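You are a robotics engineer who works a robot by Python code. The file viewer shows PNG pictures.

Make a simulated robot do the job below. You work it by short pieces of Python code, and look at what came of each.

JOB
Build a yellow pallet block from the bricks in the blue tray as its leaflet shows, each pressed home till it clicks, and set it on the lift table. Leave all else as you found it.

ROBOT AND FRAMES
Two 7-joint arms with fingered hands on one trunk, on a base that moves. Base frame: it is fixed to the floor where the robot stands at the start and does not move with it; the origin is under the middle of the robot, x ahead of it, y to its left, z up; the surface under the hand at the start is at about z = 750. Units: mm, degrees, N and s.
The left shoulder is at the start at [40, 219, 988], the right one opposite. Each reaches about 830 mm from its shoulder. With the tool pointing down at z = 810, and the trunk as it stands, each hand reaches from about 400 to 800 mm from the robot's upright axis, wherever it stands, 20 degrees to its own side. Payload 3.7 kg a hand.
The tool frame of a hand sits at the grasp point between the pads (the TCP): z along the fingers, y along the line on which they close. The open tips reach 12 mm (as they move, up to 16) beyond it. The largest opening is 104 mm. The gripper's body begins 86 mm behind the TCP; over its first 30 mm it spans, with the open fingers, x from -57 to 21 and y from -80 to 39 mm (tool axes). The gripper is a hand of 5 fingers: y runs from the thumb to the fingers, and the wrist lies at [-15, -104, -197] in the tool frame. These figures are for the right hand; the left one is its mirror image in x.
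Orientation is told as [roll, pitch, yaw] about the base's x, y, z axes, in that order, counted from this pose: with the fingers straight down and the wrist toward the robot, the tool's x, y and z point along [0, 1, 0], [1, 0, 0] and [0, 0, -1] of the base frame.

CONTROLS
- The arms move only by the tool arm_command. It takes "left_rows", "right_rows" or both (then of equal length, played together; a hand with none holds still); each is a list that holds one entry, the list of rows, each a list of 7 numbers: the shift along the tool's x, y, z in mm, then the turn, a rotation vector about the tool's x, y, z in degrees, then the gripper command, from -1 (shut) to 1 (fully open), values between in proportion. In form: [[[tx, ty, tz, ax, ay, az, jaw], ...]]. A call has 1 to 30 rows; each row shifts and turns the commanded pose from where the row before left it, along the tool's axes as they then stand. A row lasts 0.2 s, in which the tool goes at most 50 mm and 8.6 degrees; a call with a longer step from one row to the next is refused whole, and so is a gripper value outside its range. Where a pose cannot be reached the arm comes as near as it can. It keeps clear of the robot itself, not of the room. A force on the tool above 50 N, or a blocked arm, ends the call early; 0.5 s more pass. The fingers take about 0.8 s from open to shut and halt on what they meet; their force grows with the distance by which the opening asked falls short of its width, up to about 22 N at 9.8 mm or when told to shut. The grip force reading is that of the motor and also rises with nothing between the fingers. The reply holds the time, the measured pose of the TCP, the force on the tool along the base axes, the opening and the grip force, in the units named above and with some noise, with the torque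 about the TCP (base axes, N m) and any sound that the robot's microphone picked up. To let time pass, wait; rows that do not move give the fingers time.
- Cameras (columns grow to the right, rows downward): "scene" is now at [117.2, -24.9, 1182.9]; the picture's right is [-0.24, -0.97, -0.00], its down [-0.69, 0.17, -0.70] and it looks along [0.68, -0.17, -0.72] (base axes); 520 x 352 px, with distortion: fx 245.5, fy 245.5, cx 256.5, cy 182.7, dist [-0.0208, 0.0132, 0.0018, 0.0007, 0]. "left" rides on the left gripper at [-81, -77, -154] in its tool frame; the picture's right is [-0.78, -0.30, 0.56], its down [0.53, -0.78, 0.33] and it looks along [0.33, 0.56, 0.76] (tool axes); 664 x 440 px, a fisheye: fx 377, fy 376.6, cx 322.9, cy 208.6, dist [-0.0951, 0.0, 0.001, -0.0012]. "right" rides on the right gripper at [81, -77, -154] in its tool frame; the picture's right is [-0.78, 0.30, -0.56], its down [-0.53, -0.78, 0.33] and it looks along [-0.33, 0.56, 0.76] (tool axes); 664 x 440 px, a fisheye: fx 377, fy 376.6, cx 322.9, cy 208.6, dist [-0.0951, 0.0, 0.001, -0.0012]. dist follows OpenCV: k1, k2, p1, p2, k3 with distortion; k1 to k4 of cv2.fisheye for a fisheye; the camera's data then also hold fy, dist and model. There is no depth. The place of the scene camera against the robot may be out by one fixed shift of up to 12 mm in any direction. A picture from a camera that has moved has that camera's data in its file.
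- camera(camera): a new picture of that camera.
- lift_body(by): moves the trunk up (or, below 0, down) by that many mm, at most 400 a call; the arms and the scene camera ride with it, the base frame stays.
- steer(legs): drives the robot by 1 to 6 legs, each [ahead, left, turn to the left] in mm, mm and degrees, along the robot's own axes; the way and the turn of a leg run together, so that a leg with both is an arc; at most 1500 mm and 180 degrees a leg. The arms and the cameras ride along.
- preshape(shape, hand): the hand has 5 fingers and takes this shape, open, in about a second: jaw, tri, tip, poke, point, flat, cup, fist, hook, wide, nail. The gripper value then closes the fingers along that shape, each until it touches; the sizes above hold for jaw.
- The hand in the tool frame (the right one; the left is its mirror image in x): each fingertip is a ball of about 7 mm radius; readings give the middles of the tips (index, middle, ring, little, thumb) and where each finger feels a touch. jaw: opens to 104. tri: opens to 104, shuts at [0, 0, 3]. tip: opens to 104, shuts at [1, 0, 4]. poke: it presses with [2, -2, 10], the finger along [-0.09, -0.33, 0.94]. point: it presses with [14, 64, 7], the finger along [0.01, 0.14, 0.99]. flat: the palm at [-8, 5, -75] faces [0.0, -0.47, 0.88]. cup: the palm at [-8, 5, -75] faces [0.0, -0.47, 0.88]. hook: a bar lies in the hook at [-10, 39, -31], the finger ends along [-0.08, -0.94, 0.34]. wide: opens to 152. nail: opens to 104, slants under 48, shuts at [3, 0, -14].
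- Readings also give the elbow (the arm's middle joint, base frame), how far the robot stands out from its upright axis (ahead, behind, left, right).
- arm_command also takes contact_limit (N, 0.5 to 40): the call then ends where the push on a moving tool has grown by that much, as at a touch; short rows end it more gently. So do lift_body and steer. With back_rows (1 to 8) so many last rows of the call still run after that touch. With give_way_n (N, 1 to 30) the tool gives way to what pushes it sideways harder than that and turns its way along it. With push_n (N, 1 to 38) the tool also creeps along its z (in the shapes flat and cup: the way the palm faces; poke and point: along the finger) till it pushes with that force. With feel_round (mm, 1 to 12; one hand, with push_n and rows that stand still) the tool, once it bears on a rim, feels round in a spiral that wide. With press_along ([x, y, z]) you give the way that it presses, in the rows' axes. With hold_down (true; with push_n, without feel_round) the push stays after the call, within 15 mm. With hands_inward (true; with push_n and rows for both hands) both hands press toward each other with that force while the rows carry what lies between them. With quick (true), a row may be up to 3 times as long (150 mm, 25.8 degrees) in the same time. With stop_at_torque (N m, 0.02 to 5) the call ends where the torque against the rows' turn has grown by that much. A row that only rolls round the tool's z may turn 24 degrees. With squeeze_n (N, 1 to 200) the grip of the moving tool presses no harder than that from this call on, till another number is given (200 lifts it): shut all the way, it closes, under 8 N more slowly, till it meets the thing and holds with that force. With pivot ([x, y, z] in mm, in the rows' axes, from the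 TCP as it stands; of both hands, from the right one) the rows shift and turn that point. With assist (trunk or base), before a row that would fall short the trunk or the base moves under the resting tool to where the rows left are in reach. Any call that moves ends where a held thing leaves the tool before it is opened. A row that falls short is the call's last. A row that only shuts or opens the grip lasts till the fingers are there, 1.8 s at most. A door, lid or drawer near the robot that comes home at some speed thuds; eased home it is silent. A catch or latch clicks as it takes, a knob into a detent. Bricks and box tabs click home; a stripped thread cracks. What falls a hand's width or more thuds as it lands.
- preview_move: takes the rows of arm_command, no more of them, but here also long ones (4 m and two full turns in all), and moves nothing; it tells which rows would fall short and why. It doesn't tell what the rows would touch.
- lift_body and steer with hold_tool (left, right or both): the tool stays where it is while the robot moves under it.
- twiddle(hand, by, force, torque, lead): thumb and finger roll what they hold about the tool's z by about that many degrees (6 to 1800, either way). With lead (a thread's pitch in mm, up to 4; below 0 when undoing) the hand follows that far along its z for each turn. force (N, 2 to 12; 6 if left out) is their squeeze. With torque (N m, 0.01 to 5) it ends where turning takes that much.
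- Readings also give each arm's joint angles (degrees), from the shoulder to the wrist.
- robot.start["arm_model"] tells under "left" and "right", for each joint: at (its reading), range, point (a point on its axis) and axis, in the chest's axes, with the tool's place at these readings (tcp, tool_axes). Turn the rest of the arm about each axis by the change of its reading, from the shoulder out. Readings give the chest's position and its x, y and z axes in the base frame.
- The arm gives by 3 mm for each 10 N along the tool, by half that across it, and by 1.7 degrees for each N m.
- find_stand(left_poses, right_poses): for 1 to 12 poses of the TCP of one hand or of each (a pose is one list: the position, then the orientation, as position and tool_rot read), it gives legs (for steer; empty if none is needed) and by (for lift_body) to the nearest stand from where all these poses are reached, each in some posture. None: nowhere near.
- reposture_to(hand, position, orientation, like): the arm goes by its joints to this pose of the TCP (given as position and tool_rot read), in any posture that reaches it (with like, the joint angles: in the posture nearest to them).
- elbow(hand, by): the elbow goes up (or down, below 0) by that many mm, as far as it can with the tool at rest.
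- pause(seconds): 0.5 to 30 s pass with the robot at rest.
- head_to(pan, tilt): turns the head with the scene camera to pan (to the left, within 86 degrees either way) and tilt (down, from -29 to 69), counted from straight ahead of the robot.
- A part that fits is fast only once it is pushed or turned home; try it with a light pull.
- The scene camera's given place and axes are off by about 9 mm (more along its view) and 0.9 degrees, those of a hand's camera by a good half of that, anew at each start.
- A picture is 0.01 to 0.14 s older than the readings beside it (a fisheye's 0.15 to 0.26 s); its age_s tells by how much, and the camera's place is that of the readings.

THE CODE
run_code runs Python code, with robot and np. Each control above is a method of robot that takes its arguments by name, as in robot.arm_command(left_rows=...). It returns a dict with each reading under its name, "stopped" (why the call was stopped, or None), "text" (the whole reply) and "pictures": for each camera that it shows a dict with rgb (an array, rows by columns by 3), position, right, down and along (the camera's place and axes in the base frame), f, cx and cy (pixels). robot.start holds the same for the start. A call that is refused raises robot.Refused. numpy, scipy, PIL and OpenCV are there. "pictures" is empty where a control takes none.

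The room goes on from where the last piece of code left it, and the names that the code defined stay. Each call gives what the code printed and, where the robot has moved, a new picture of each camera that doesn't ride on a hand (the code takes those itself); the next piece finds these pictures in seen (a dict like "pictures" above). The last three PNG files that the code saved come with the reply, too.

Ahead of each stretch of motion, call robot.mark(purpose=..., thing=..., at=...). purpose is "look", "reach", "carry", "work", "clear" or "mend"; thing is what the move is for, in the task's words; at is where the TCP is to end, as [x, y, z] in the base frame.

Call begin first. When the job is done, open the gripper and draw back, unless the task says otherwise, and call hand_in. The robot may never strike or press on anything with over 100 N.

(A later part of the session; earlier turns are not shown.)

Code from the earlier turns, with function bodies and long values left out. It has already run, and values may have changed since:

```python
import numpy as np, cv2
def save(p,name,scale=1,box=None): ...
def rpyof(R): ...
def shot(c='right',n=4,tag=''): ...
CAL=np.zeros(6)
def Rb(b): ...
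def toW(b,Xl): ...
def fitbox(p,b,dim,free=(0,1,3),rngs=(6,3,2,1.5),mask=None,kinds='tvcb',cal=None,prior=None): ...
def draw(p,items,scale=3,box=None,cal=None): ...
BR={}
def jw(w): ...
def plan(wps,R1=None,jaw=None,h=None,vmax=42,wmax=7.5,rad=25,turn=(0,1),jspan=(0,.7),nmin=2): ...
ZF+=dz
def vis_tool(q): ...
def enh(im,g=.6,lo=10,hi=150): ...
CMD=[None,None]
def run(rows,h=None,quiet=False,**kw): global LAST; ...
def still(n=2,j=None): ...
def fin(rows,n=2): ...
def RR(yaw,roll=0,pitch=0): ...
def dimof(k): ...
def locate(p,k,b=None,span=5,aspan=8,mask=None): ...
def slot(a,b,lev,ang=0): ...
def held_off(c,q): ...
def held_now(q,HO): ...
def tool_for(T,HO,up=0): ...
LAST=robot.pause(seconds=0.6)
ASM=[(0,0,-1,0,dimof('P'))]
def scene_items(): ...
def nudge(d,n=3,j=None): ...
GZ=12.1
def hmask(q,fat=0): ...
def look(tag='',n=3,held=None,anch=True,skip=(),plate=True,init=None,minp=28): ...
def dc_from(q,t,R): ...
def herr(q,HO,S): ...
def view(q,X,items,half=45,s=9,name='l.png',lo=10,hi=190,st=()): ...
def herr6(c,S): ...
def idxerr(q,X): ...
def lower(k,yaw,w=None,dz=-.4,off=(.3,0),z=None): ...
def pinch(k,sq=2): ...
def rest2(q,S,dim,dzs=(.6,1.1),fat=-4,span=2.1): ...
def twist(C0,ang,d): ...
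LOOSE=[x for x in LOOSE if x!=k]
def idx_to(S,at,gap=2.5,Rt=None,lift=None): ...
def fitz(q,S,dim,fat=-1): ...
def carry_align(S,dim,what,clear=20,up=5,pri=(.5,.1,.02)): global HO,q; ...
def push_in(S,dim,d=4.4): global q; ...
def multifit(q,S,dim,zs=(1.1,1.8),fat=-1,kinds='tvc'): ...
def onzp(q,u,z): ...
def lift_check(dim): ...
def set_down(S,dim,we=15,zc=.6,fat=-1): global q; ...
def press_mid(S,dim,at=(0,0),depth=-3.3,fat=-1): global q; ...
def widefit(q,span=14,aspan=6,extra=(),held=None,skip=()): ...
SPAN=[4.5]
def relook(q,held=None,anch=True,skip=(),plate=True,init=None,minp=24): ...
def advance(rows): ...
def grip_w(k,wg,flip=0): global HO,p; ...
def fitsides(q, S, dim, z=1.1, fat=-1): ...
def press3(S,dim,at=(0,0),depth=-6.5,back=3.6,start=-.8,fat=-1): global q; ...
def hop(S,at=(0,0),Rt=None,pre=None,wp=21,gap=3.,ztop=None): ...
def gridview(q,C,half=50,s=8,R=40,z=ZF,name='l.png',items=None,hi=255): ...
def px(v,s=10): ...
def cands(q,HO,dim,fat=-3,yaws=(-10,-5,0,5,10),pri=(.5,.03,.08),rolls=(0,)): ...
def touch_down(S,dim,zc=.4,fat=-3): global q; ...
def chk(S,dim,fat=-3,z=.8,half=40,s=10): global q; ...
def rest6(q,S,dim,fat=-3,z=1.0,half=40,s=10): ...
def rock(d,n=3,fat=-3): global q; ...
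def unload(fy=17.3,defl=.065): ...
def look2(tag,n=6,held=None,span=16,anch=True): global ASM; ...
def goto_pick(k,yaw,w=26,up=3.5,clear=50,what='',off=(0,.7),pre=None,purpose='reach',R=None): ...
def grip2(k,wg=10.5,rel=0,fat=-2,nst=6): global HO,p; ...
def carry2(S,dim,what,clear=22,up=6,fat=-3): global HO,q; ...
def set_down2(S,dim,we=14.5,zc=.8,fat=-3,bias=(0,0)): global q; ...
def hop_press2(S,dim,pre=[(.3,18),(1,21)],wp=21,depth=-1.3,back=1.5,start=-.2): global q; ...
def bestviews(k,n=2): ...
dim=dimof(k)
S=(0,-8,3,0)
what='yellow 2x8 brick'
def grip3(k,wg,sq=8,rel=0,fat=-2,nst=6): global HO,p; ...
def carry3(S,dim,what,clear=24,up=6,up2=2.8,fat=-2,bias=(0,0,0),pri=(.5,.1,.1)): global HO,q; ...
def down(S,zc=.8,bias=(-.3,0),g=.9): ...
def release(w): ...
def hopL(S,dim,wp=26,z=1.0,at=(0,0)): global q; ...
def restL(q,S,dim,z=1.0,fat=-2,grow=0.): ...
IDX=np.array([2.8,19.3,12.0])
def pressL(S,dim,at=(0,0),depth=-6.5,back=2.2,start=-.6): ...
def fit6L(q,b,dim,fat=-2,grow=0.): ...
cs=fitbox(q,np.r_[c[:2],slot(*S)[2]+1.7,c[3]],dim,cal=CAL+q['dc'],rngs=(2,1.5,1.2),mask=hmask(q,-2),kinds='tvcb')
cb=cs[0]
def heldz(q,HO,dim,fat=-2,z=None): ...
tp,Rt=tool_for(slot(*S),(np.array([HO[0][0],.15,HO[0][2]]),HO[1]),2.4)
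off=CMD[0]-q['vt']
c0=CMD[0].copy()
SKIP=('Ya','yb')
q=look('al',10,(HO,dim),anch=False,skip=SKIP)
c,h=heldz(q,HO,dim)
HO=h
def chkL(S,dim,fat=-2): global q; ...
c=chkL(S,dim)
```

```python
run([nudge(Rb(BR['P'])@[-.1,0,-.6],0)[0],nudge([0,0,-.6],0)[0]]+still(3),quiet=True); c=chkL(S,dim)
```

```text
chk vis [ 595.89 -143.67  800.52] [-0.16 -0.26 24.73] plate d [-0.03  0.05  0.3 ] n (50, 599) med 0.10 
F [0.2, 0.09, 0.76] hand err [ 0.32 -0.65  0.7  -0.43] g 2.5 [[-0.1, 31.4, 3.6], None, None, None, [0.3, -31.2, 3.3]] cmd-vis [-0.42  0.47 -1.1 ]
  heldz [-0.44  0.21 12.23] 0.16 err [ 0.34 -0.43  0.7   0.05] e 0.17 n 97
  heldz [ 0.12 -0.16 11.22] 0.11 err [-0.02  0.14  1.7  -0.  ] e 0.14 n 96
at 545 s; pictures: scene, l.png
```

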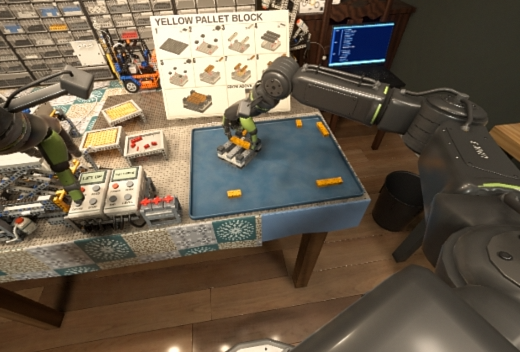

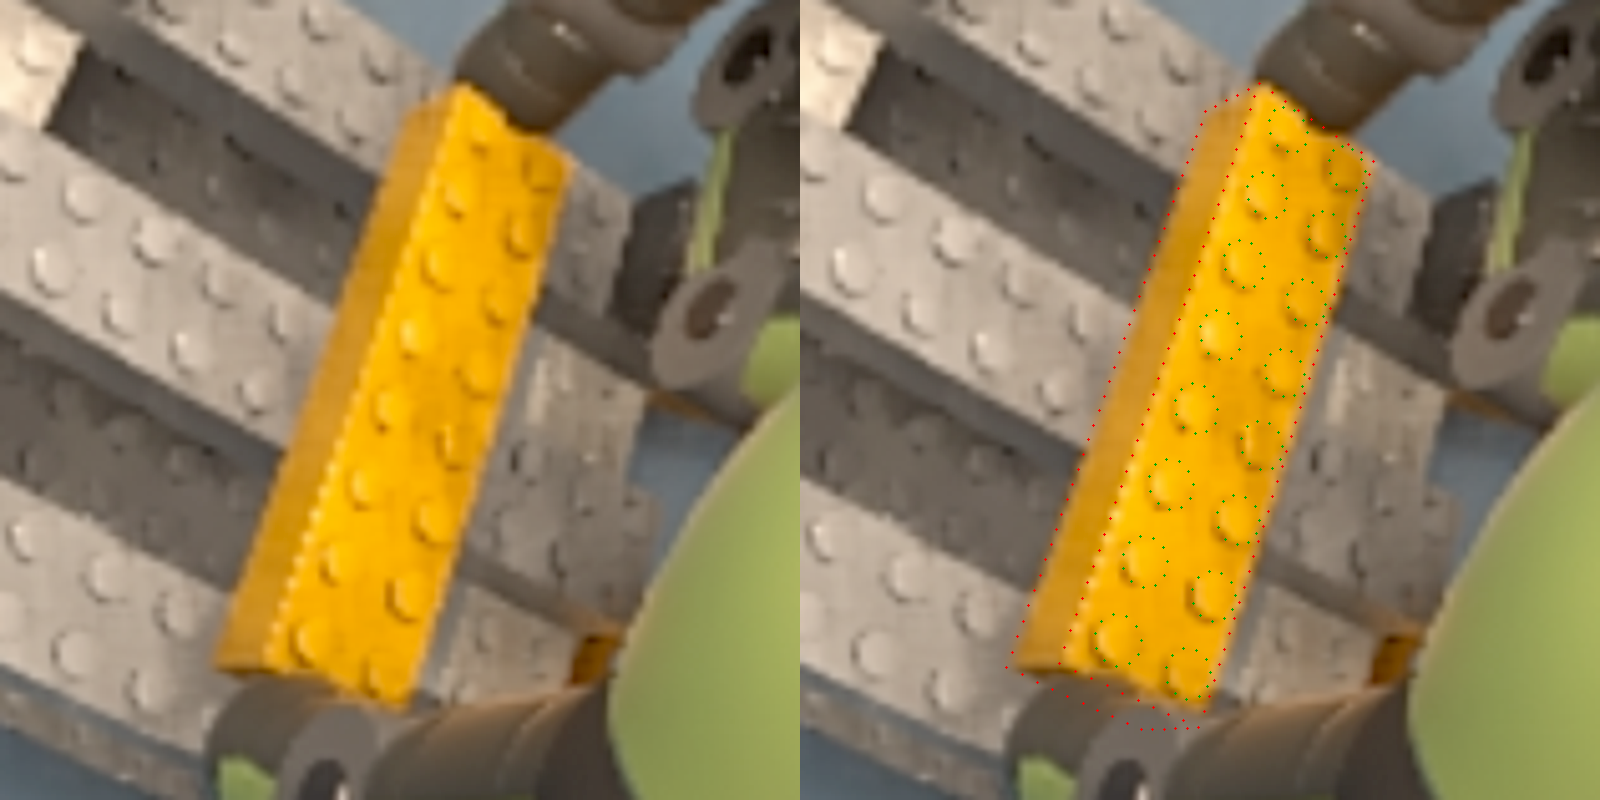

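```python
def hopL(S,dim,wp=26,at=(0,0)):
    global q
    robot.mark(purpose='work',thing=what,at=[round(x) for x in toW(slot(*S),np.array([at[0],at[1],9.6]))-CMD[1]@IDX])
    T=slot(*S); Rt=CMD[1]; X=toW(T,np.array([at[0],at[1],9.6+1.7+3.2])); tp=X-Rt@IDX; c0=CMD[0].copy(); zt=tp[2]+3.5
    rows=plan([[c0[0],c0[1],zt],[tp[0],tp[1],zt],tp],Rt,jaw=jw(wp),vmax=9,rad=3.5,jspan=(.45,.85))
    run(fin(rows,4)); q=look('hop',12,skip=SKIP)
    c=multifit(q,S,dim,zs=(1.7,),fat=-2,kinds='tvcb')[0]; e=herr6(c,S)
    ie=idxerr(q,toW(T,np.array([at[0],at[1],9.6]))); print('idx',ie.round(2),q['ft'][0])
    T=slot(*S)+[0,0,1.5,0]; h_=int(max(45,dim[0]*1.25)); view(q,T,[(T,dim)],h_,400/h_,hi=255,st=[(T,dim)]); return e
IDX=np.array([2.8,19.8,12.0])
if release(72):
    e=hopL(S,dim)
    if abs(e[0])<.45 and abs(e[1]-.1)+abs(e[3])*.5<.45: ok=pressL(S,dim)
```

```text
released [ 0.  42.6  4.1] [  0.5 -44.6   3.3] None
t 548.9 p [578.1, -150.5, 813.4] [0.1, -0.5, 24.8] F [0.7, 0.8, 0.4] T [0.01, -0.03, 0.0] w 25.1 g 0.0 idx [0.6, 20.2, 5.0] th [-0.4, -21.0, 3.5]   {'mean force': [-0.41, 0.08, -0.15]}
hop vis [ 579.12 -155.68  814.41] [ 0.03 -0.29 24.52] plate d [-0.29 -0.55 -0.27] n (68, 608) med 0.10   vis-cmd [ 0.18 -1.23  0.31] [ 0.15 -0.25  0.17]
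  multi [-0.14  0.2   1.7  -0.02] 0.17 98
idx [-0.3  -1.12  5.31] [ 0.6 20.2  5. ]
t 551.3 p [577.0, -148.6, 806.4] [-0.1, -2.6, 24.9] F [-2.3, -0.2, 24.1] T [0.25, -0.39, -0.02] w 26.4 g 0.1 idx [-0.3, 17.4, 2.9] th [-0.4, -21.0, 3.5]   {'mean force': [-1.57, 0.39, 23.76], 'touch': [[1.9, 19.0, 11.5], None, None, None, None]}
click False
pressed vis [ 579.6  -153.33  808.25] [-0.16 -2.42 24.66] plate d [0.2  0.22 0.1 ] n (64, 614) med 0.12 
  fitz z 0.91 tilt [-5.74  0.41] e 0.15 89
  contact [0.96 0.2  0.36]
at 551 s; pictures: scene, l.png
```

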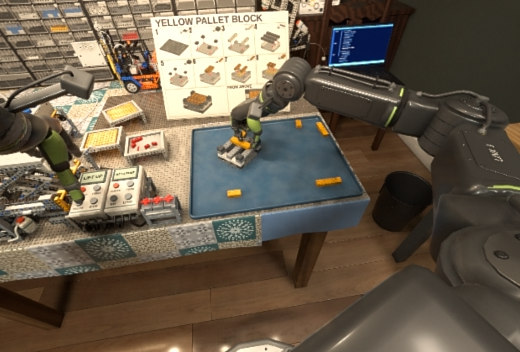

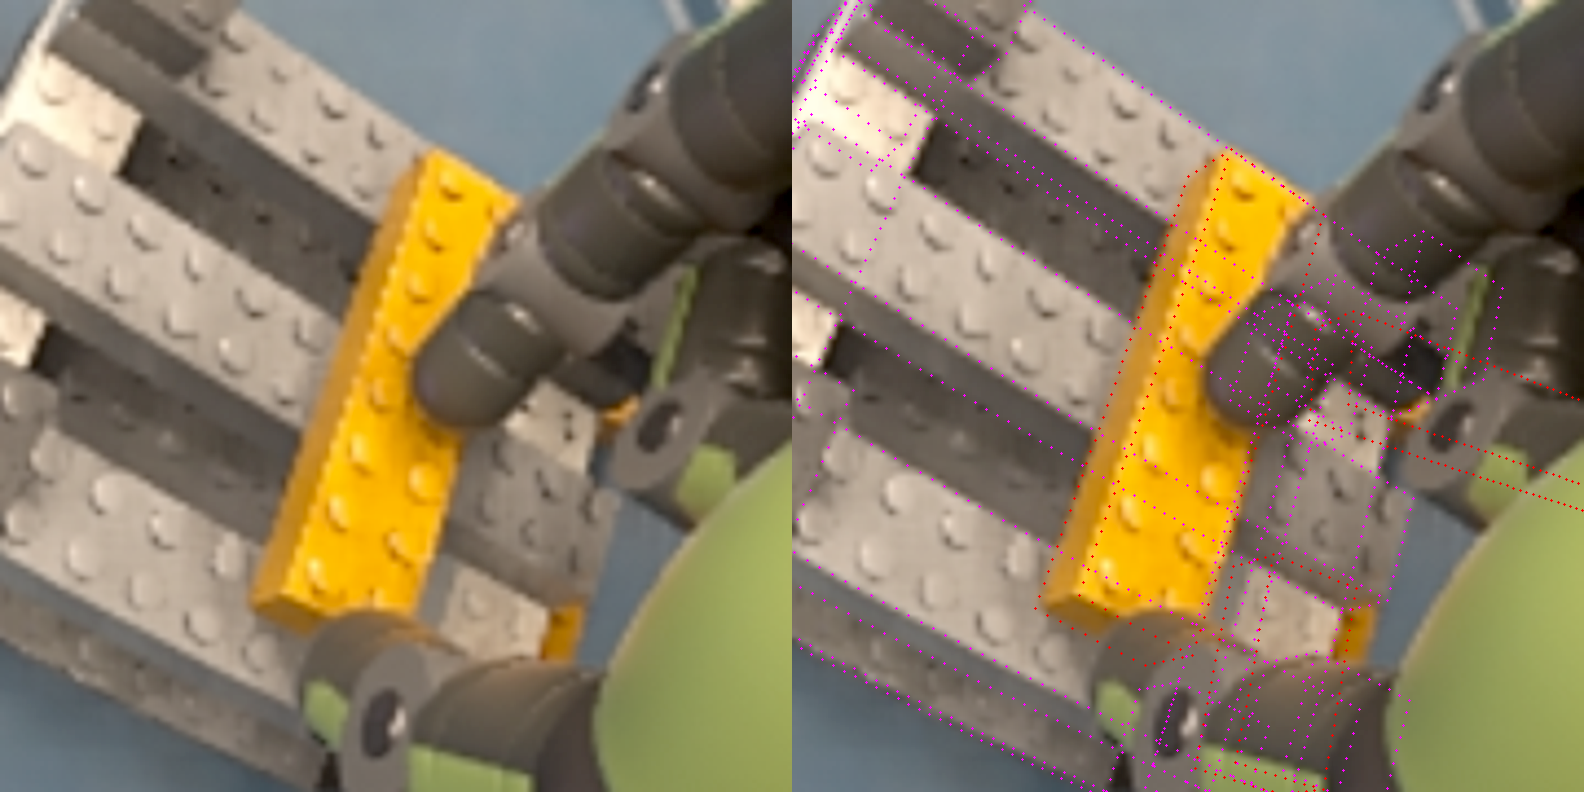

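```python
ok=rock((0,-3.5,-1.5),fat=-2)
```

```text
t 552.5 p [577.0, -149.5, 807.1] [0.2, -2.7, 25.0] F [-5.4, 0.8, 25.8] T [0.31, -0.4, 0.1] w 26.8 g 0.0 idx [0.1, 19.3, 3.3] th [-0.4, -21.0, 3.5]  ['heard: click'] {'mean force': [-4.66, 1.44, 24.95], 'touch': [[2.0, 19.8, 12.1], None, None, None, None]}
click True
pressed vis [ 579.16 -155.19  807.92] [ 0.07 -2.56 24.74] plate d [-0.05 -0.08  0.  ] n (65, 611) med 0.11 
  fitz z 0.14 tilt [-1.23 -0.02] e 0.15 95
  contact [ 0.71 -1.09 -0.48]
at 553 s; pictures: scene, l.png
```

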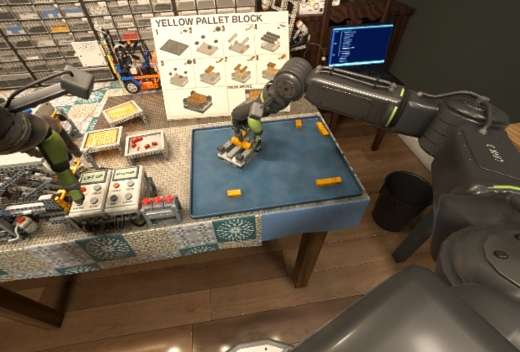

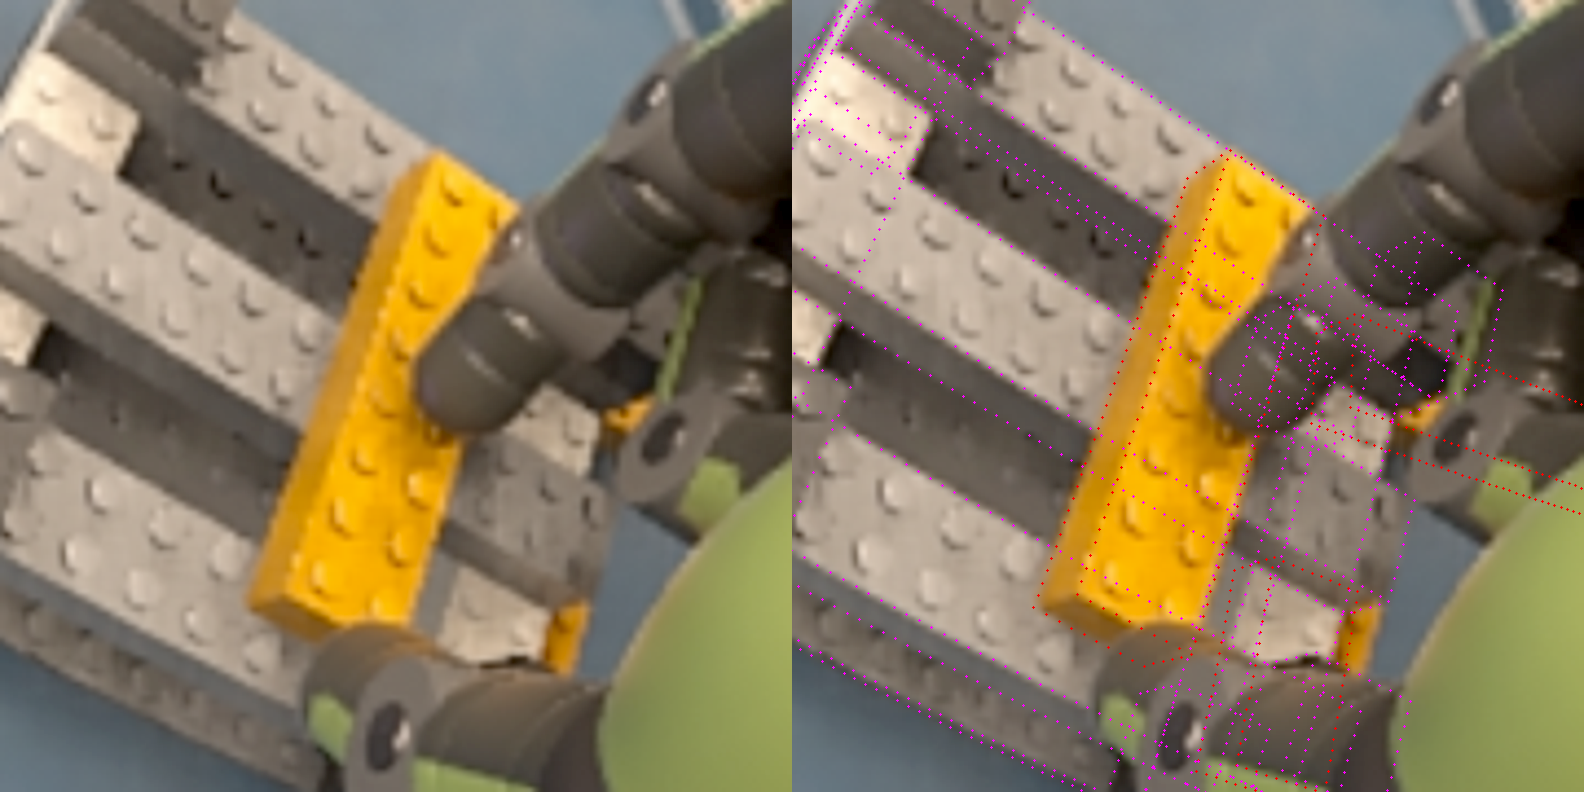

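```python
ASM.append((0,-8,3,0,dim))
F=LAST['right_mean force'][2]; t,R=vis_tool(q)
tg=t+R@np.array([0,19.3,3.5])-CMD[1]@np.array([0,20.2,4.0]); d=tg-CMD[0]; print(d.round(1))
d1=d*.84; mv=np.array([-46.,9,0])
robot.mark(purpose='work',thing='pallet block',at=[round(x) for x in CMD[0]+d+mv])
rows=[nudge(d1*f,0)[0] for f in (.4,.35,.25)]+[nudge(mv*f,0)[0] for f in (.04,.1,.15,.18,.18,.15,.11,.06,.03)]+still(2)
run(rows)
P0=BR['P'].copy(); BR['P']=P0+np.r_[mv,0]
LOOSE.remove('Ya'); LOOSE.remove('yb')
q=look2('slid',8,span=12,anch=False)
save(enh(draw(q,scene_items()+[(BR[k_],dimof(k_),(0,255,0)) for k_ in SKIP],2.2,None,CAL+q['dc']),.7,10,255),'l.png')
```

```text
[ 0.9  4.  20. ]
t 555.6 p [533.0, -142.6, 807.2] [0.0, -1.0, 24.7] F [2.5, -1.6, 3.7] T [0.05, -0.07, -0.03] w 24.8 g 0.1 idx [0.3, 18.7, 3.9] th [-0.4, -21.0, 3.5]   {'mean force': [3.14, -0.15, 4.54], 'touch': [[1.0, 20.1, 12.5], None, None, None, None]}
[wide d [ 7.  -6.9 -5.3] score 6.9] slid vis [ 534.27 -147.04  809.04] [-0.07 -0.86 24.55] P [ 553.3 -134.7  755.6   19.4] (99, 619) med 0.12
at 556 s; pictures: scene, l.png
```

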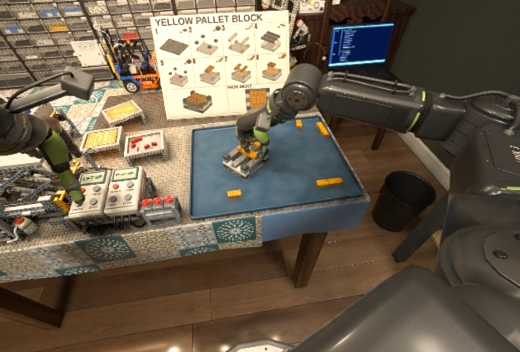

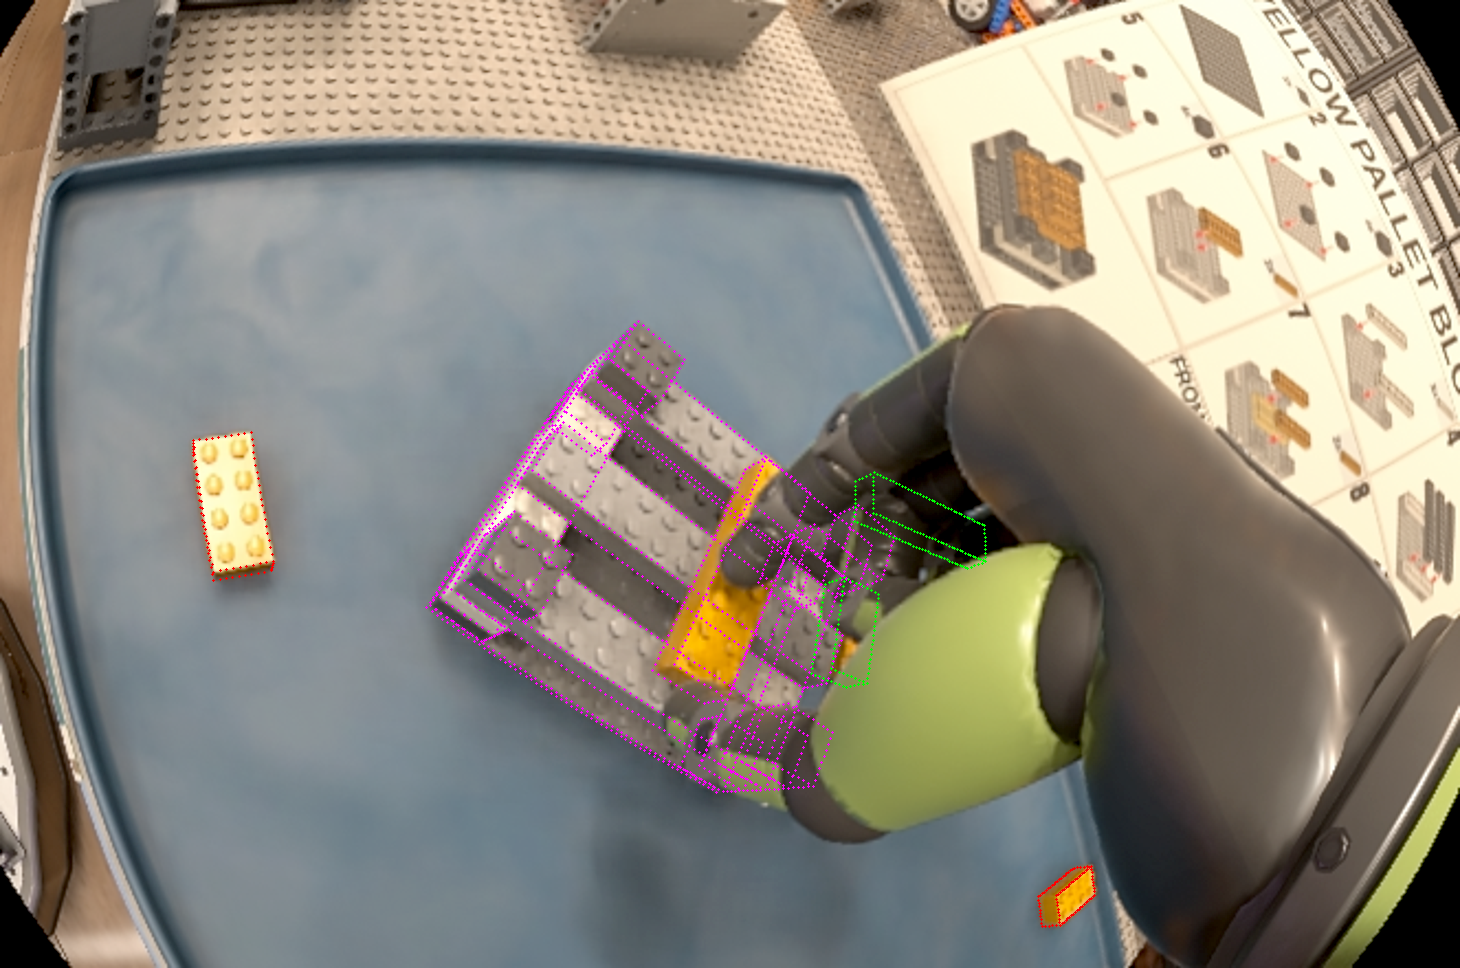

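```python
k='Ya'; dim=dimof(k); S=(0,8,3,0); old={k_:BR[k_].copy() for k_ in SKIP}
p=goto_pick(k,-51,w=75,up=16,what=what,off=(0,0),pre=unload(fy=20.2,defl=.2)[1:],clear=60)
for k_ in SKIP: BR[k_]=locate(p,k_,b=old[k_],span=14,aspan=20,mask=hmask(p,0))
t,R=vis_tool(p); print(R.T@(BR[k][:3]-t), (t-CMD[0]).round(2))
save(enh(draw(p,scene_items()+[(BR[k_],dimof(k_),(0,255,0)) for k_ in SKIP],2.2,None,CAL+p['dc']),.7,10,255),'l.png')
```

```text
unload [-0.8  1.  -3.2]
 [0.52, 0.12, 0.12]
numpy/_core/fromnumeric.py:3860: RuntimeWarning: Mean of empty slice.
  return _methods._mean(a, axis=axis, dtype=dtype,
numpy/_core/_methods.py:144: RuntimeWarning: invalid value encountered in scalar divide
  ret = ret.dtype.type(ret / rcount)
[wide d [-6.2  1.7  0.3] score 7.6] at Ya vis [ 662.16 -185.04  783.95] [  0.21  -0.05 -50.58] P [ 547.1 -132.3  755.6   18.5] (0, 96) med 0.12   vis-cmd [-4.41  4.2   0.25] [ 0.09 -0.19  0.42]
Ya at [ 665.75 -187.82  755.6   -54.1 ] moved [-0.62  0.69 -1.8 ] score 13.9 err 0.15 n 122
Ya at [ 665.74 -187.81  755.6   -54.09] moved [-0.63  0.7  -1.79] score 13.9 err 0.15 n 122
yb at [ 598.2  -178.67  755.6    46.87] moved [-3.96 11.42 15.5 ] score 5.2 err 0.13 n 37
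[ 0.90380509  4.38808292 28.36084971] [-1.77  1.68  0.1 ]
at 561 s; pictures: scene, l.png
```

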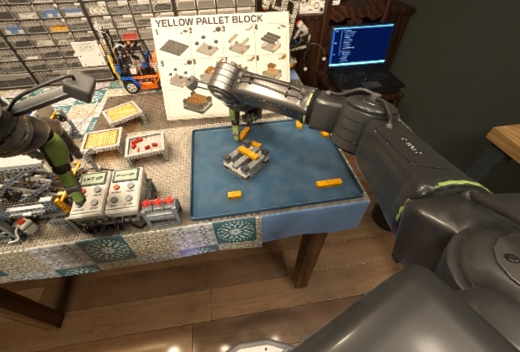

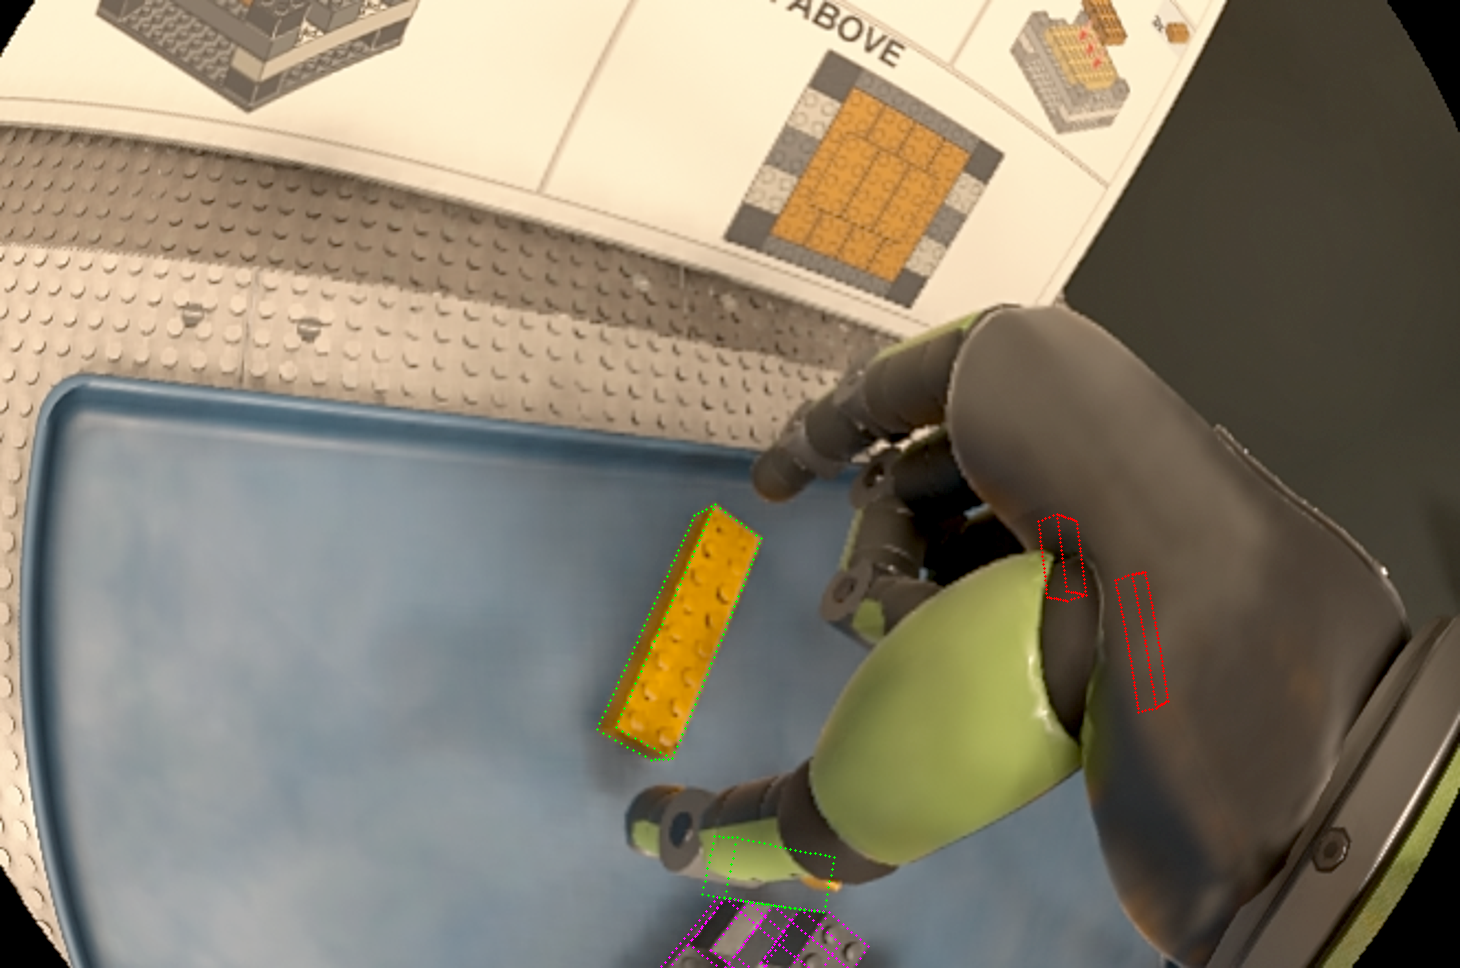

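```python
sh=np.array([4.41,-4.2,0]); CMD[0]=CMD[0]+.6*sh
BR['Ya'][:3]+=sh; BR['P'][:3]+=sh; BR['yb']=old['yb'].copy(); SPAN[0]=14
t,R=vis_tool(p); Rk=RR(BR[k][3])
for nm,pts,z in [('foot',[(500,455),(600,464),(720,476)],0),('rim',[(500,425),(600,437),(720,452)],9)]:
    W=np.array([onzp(p,np.array(v)/2.2,ZF+z) for v in pts])+sh; L=(W-BR[k][:3])@Rk; a=np.polyfit(L[:,0],L[:,1],1); print(nm,L[:,:2].round(1).tolist(),'y at x=0',a[1].round(1),'slope',np.degrees(np.arctan(a[0])).round(1))
print(CMD[0],BR[k],BR['P'])
```

```text
foot [[59.0, 12.9], [36.4, 27.5], [5.5, 47.0]] y at x=0 50.6 slope -32.6
rim [[63.6, 14.3], [41.8, 28.0], [12.0, 46.6]] y at x=0 54.2 slope -32.0
[ 666.57405925 -189.2390496   783.85216198] [ 670.15113694 -192.00921845  755.6         -54.09284362] [ 551.47553888 -136.453567    755.6          18.49801334]
at 561 s; pictures: none, as the robot has not moved
```

```python
b=BR[k]; R=RR(b[3]); tp=np.array([b[0],b[1],ZF+GZ-.3])-R@np.array([-.3,1.2,0])
tp+= -(np.array([-1.77,1.68,.1])+sh-.6*sh)*0   # CMD already equals the measured pose
c0=CMD[0].copy()
rows=fin(plan([[tp[0],tp[1],c0[2]-4],tp],R,jaw=jw(70),vmax=4,wmax=3,rad=1.5,turn=(0,.4),jspan=(0,.3)),2)
print(robot.preview_move(right_rows=[rows])['text'][:200])
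run(rows)
p=shot(n=8,tag='pre'); p['ft']=np.array(LAST['right_fingertips']); p['dc']=dc_from(p,CMD[0],CMD[1])
c,e,n=fit6L(p,BR[k],dim,grow=-.05); t,R=vis_tool(p); print(R.T@(c[:3]-t),c[3]-rpyof(R)[2],e,n)
```

```text
every row is in reach
right fingertips at the last pose, as now bent (base frame): [[694.0, -221.0, 762.0], [659.0, -188.0, 813.0], [644.0, -194.0, 821.0], [634.0, -201.0, 828.0], [642.0, -149.0, 763.
t 562.8 p [668.4, -184.4, 765.8] [0.3, 0.0, -53.9] F [-0.4, 0.1, 0.2] T [0.01, 0.0, 0.02] w 71.3 g 0.1 idx [-0.3, 42.2, 3.2] th [-0.2, -42.6, 3.5]   {'mean force': [-0.08, 0.21, -0.18]}
[-0.10323655  1.03796678 12.01544709] 0.20911827510471426 0.12572080741676023 109
at 563 s; pictures: scene
```

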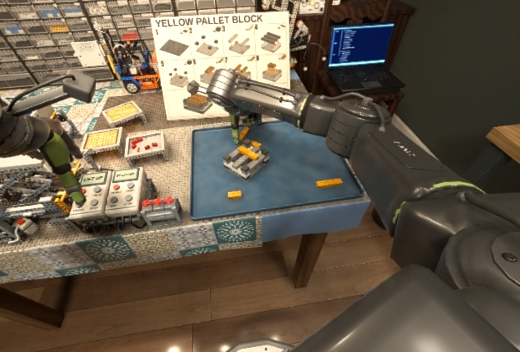

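```python
run(still(6,jw(58)),squeeze_n=8)
p=shot(n=8,tag='g'); p['ft']=np.array(LAST['right_fingertips']); p['dc']=dc_from(p,CMD[0],CMD[1])
c,e,n=fit6L(p,BR[k]+np.r_[-RR(BR[k][3])[:,1]*.9,0],dim,grow=-.05); HO=held_off(c,p); print(HO,e,n)
SKIP=()
def carry4(S,dim,what,up=14,bias=(0,0),clear=24,fat=-2):
    global q,HO
    T=slot(*S)+np.r_[Rb(BR['P'])@[bias[0],bias[1],0],0]; tp,Rt=tool_for(T,HO,up)
    c0=CMD[0].copy(); zt=max(tp[2]+clear-up,ZF+GZ+34)
    rows=fin(plan([[c0[0],c0[1],zt+3],[tp[0],tp[1],zt],tp],Rt,rad=8,turn=(.25,.8),vmax=32),4)
    t=robot.preview_move(right_rows=[rows])['text']
    if not t.startswith('every row is in reach'): print(t); raise RuntimeError('reach')
    run(rows); q=look2('hover',8,(HO,dim),span=10); q=relook(q,(HO,dim),anch=False)
    c,h=heldz(q,HO,dim,fat); c6,e,n=fit6L(q,c,dim,grow=-.05); print('  6:',held_off(c6,q)[0].round(2),c6[4:].round(1))
    h_=int(max(55,dim[0]*1.4)); view(q,c,[(c,dim)]+scene_items(),h_,400/h_,hi=255); return c,h
robot.mark(purpose='carry',thing=what,at=[round(x) for x in tool_for(slot(*S),HO,0)[0]])
if e<.3 and lift_check(dim):
    c,h=carry4(S,dim,what,bias=(0,2))
```

```text
t 565.1 p [668.3, -184.6, 766.0] [0.3, 0.0, -54.5] F [-0.2, -0.8, 0.5] T [0.0, 0.02, 0.02] w 58.8 g 6.0 idx [-0.1, 36.2, 4.4] th [-0.5, -38.7, 3.2]   {'mean force': [-0.05, 0.05, 0.26], 'touch': [[0.9, 32.0, 4.8], None, None, None, [-0.4, -34.1, 2.1]]}
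(array([-0.5285202 , -0.35172741, 12.18372834]), np.float64(0.14143771305273845)) 0.15521887177219573 96
lift g 4.2 w 59.7 [[-0.1, 30.7, 4.2], None, None, None, [-1.0, -33.0, 3.4]] None
t 571.0 p [547.5, -119.8, 812.2] [-0.1, -0.4, 18.1] F [0.3, 0.3, 0.3] T [0.02, 0.0, -0.06] w 60.0 g 4.3 idx [-0.1, 36.2, 4.4] th [0.6, -39.7, 2.7]   {'mean force': [-0.37, -0.18, -0.14], 'touch': [[-0.2, 31.1, 3.8], None, None, None, [0.6, -32.1, 3.0]]}
[wide d [-0.9  1.8  0.3] score 7.2] hover vis [ 548.48 -124.61  812.44] [-0.09 -0.37 17.84] P [ 551.1 -135.   755.6   19. ] (82, 604) med 0.12   vis-cmd [ 0.01  1.75 -1.34] [ 0.03 -0.38 -0.52]
hover vis [ 548.48 -124.61  812.43] [-0.09 -0.36 17.84] plate d [ 0. -0.  0.] n (82, 604) med 0.12 
  heldz [-0.51 -0.02 12.19] -0.23 err [ 0.93  2.19 12.65 -1.34] e 0.18 n 92
  6: [-0.56 -0.19 11.97] [-1.3 -0.1]
at 571 s; pictures: scene, l.png
```

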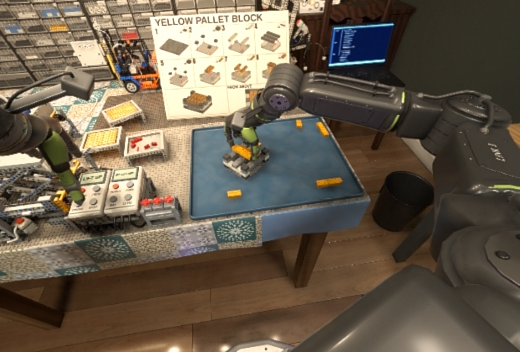

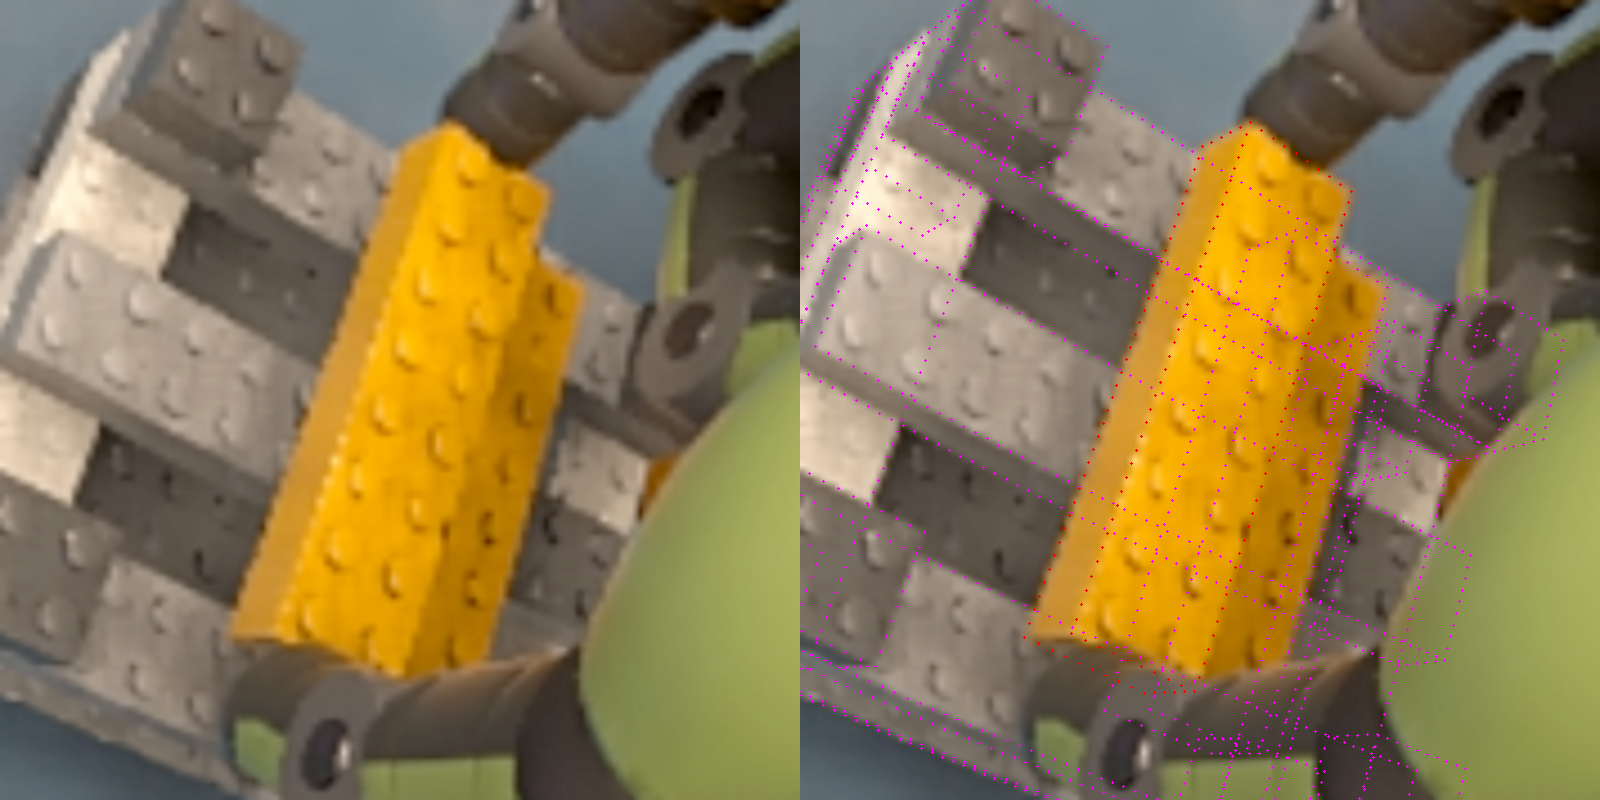

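```python
HO=(np.array([-.52,-.1,12.1]),-.15)
Rp=Rb(BR['P']); T=slot(*S); tp,Rt=tool_for(T,HO,0); c0=CMD[0].copy()
wps=[tp+Rp@[0,1.8,0]+[0,0,10.5],tp+Rp@[-.2,1.6,0]+[0,0,4.5],tp+Rp@[-.2,-.5,0]+[0,0,2.6]]
run(fin(plan(wps,Rt,vmax=3,wmax=1,rad=1,turn=(0,.4)),4))
c=chkL(S,dim)
```

```text
t 573.1 p [547.1, -122.2, 800.1] [-0.1, 0.1, 19.3] F [0.7, 0.3, 0.0] T [0.03, -0.01, -0.02] w 60.0 g 4.7 idx [-0.1, 36.2, 4.4] th [1.6, -39.3, 3.0]   {'mean force': [-0.03, 0.11, -0.28], 'touch': [[0.4, 31.5, 4.6], None, None, None, [0.7, -32.7, 2.8]]}
chk vis [ 549.04 -127.27  802.5 ] [-0.2   0.02 19.12] plate d [-0.02  0.08  0.  ] n (78, 547) med 0.13 
F [-0.03, 0.11, -0.28] hand err [ 0.44 -0.63  2.8   0.01] g 4.7 [[0.4, 31.5, 4.6], None, None, None, [0.7, -32.7, 2.8]] cmd-vis [-0.65  0.   -0.2 ]
  heldz [-0.13 -0.17 12.1 ] -0.35 err [ 0.37 -0.23  2.8  -0.19] e 0.19 n 91
  heldz [-0.71  0.16 13.2 ] -0.33 err [ 0.7  -0.82  1.7  -0.17] e 0.18 n 92
at 573 s; pictures: scene, l.png
```

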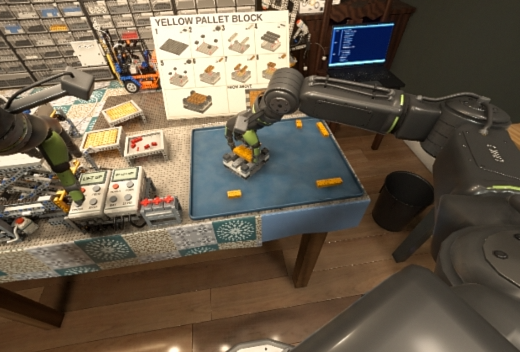

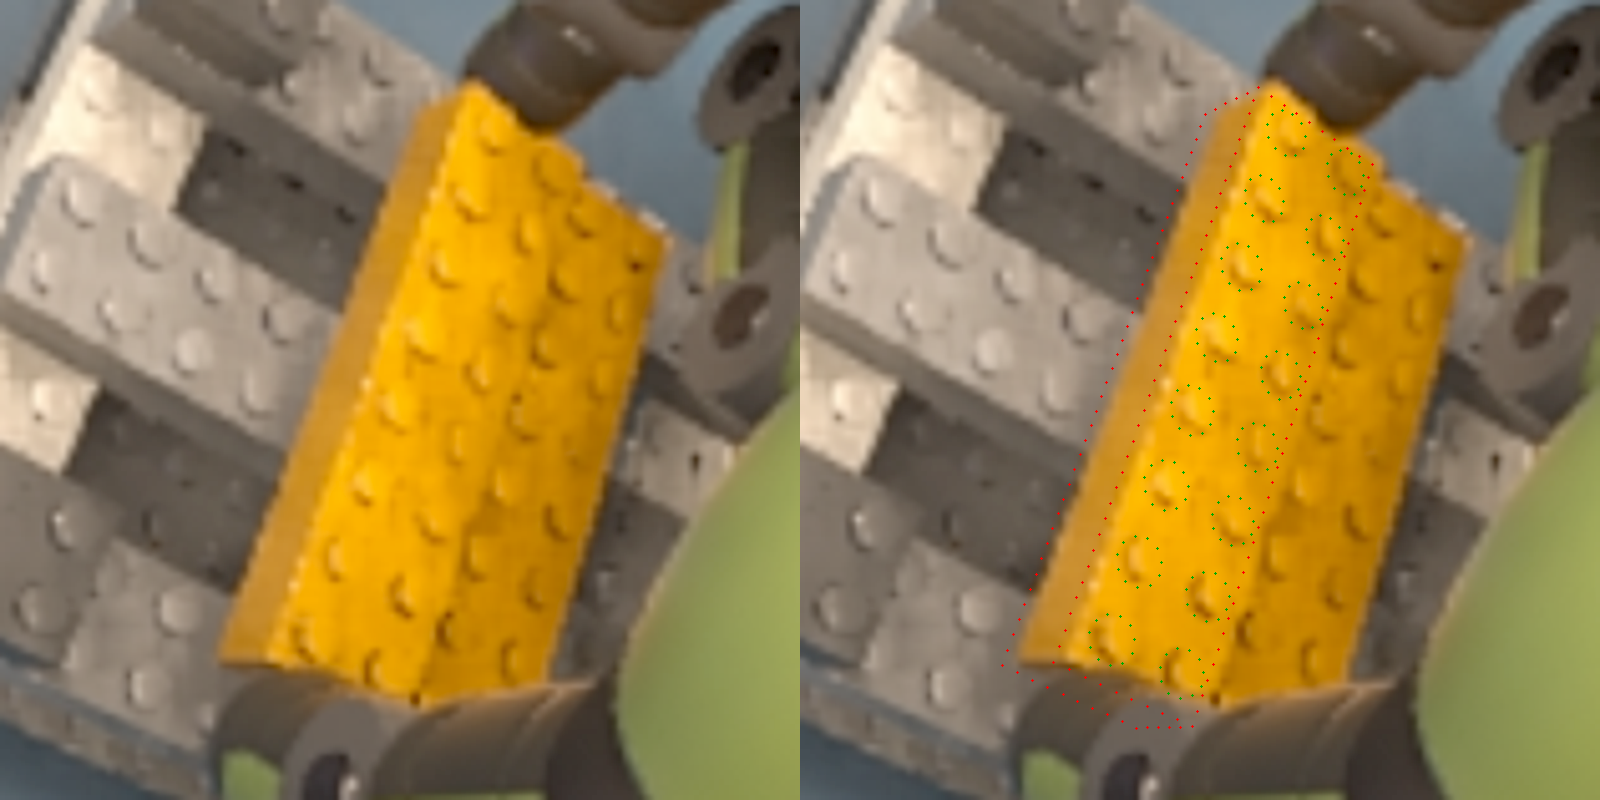

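```python
HO=held_off(c,q)
run([nudge(Rb(BR['P'])@[-.35,.2,-.7],0)[0],nudge([0,0,-.7],0)[0],nudge([0,0,-.6],0)[0]]+still(3),quiet=True); c=chkL(S,dim)
```

```text
chk vis [ 548.53 -126.97  800.5 ] [-0.18  0.06 19.11] plate d [ 0.08 -0.11  0.01] n (74, 542) med 0.12 
F [-0.07, 0.33, 0.6] hand err [-0.07  0.35  0.8  -0.21] g 4.1 [[-0.4, 30.9, 3.9], None, None, None, [1.3, -32.6, 3.2]] cmd-vis [-0.61 -0.25 -0.2 ]
  heldz [-0.16 -0.34 12.1 ] -0.42 err [-0.24  0.31  0.8  -0.29] e 0.26 n 86
  heldz [ 0.31 -1.09 11.2 ] -0.39 err [-0.99  0.79  1.7  -0.26] e 0.28 n 82
at 574 s; pictures: scene, l.png
```

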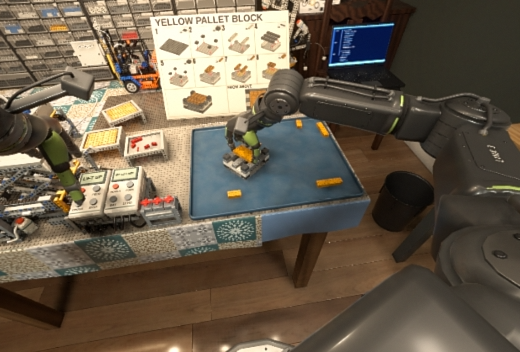

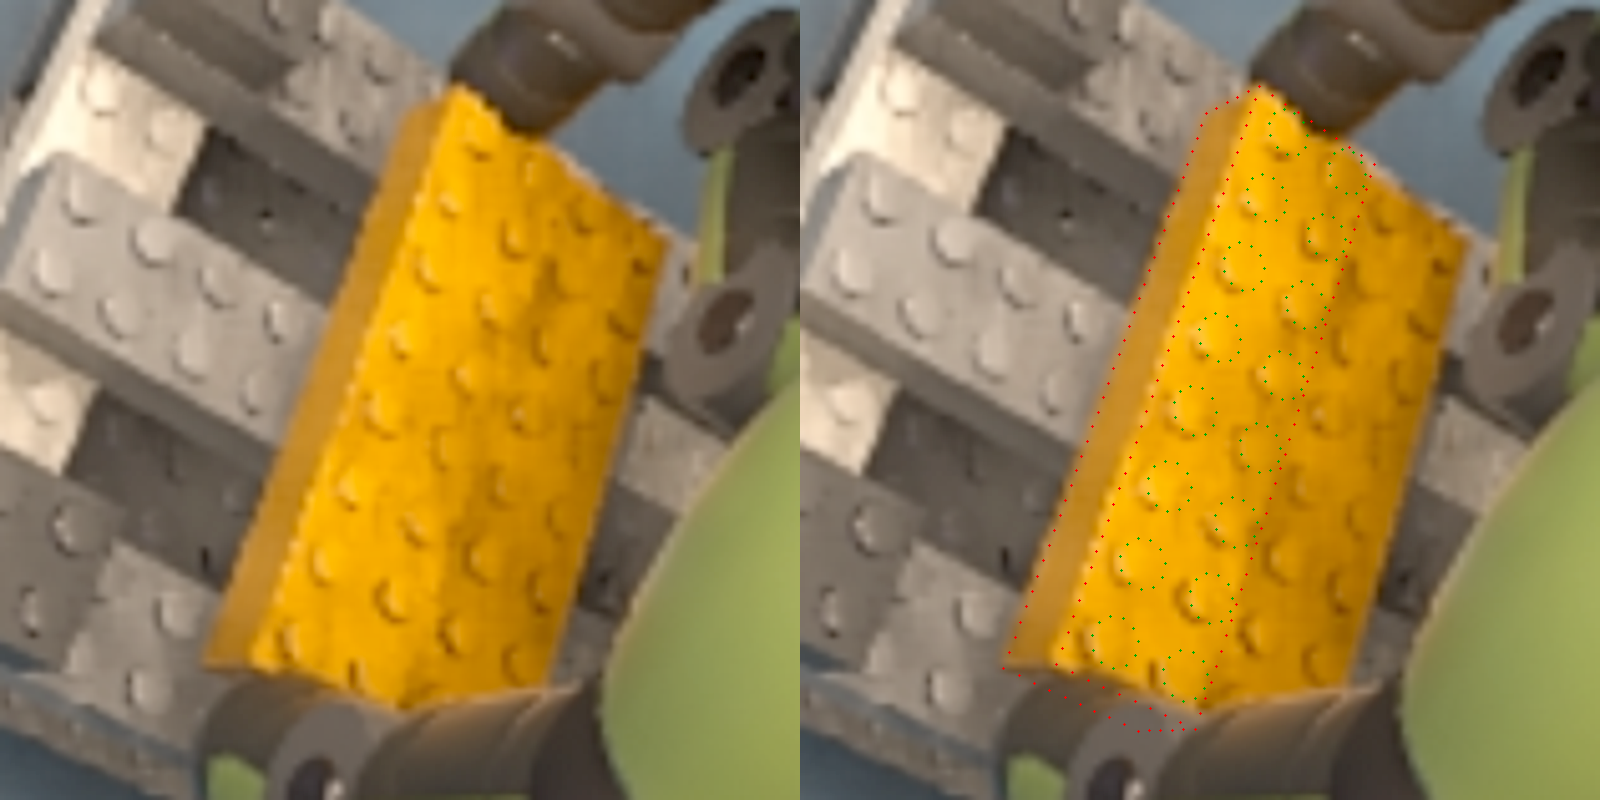

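```python
c6,e,n=fit6L(q,c,dim,grow=-.05); print(herr6(c6,S).round(2),e,n)
T=slot(*S)+[0,0,1.6,0]; N_=slot(0,-8,3,0)
for a in (-24,26):
    X=toW(T,np.array([a,-3,0.])); view(q,X,[(T,dim),(N_,dim,(255,0,255))],28,14,lo=60,hi=255,st=[(T,dim),(N_,dim)],name='e%d.png'%(a>0))
```

```text
[-0.16  0.05  0.74 -0.49 -1.43  0.48] 0.15148124225179635 87
at 574 s; pictures: e0.png, e1.png
```

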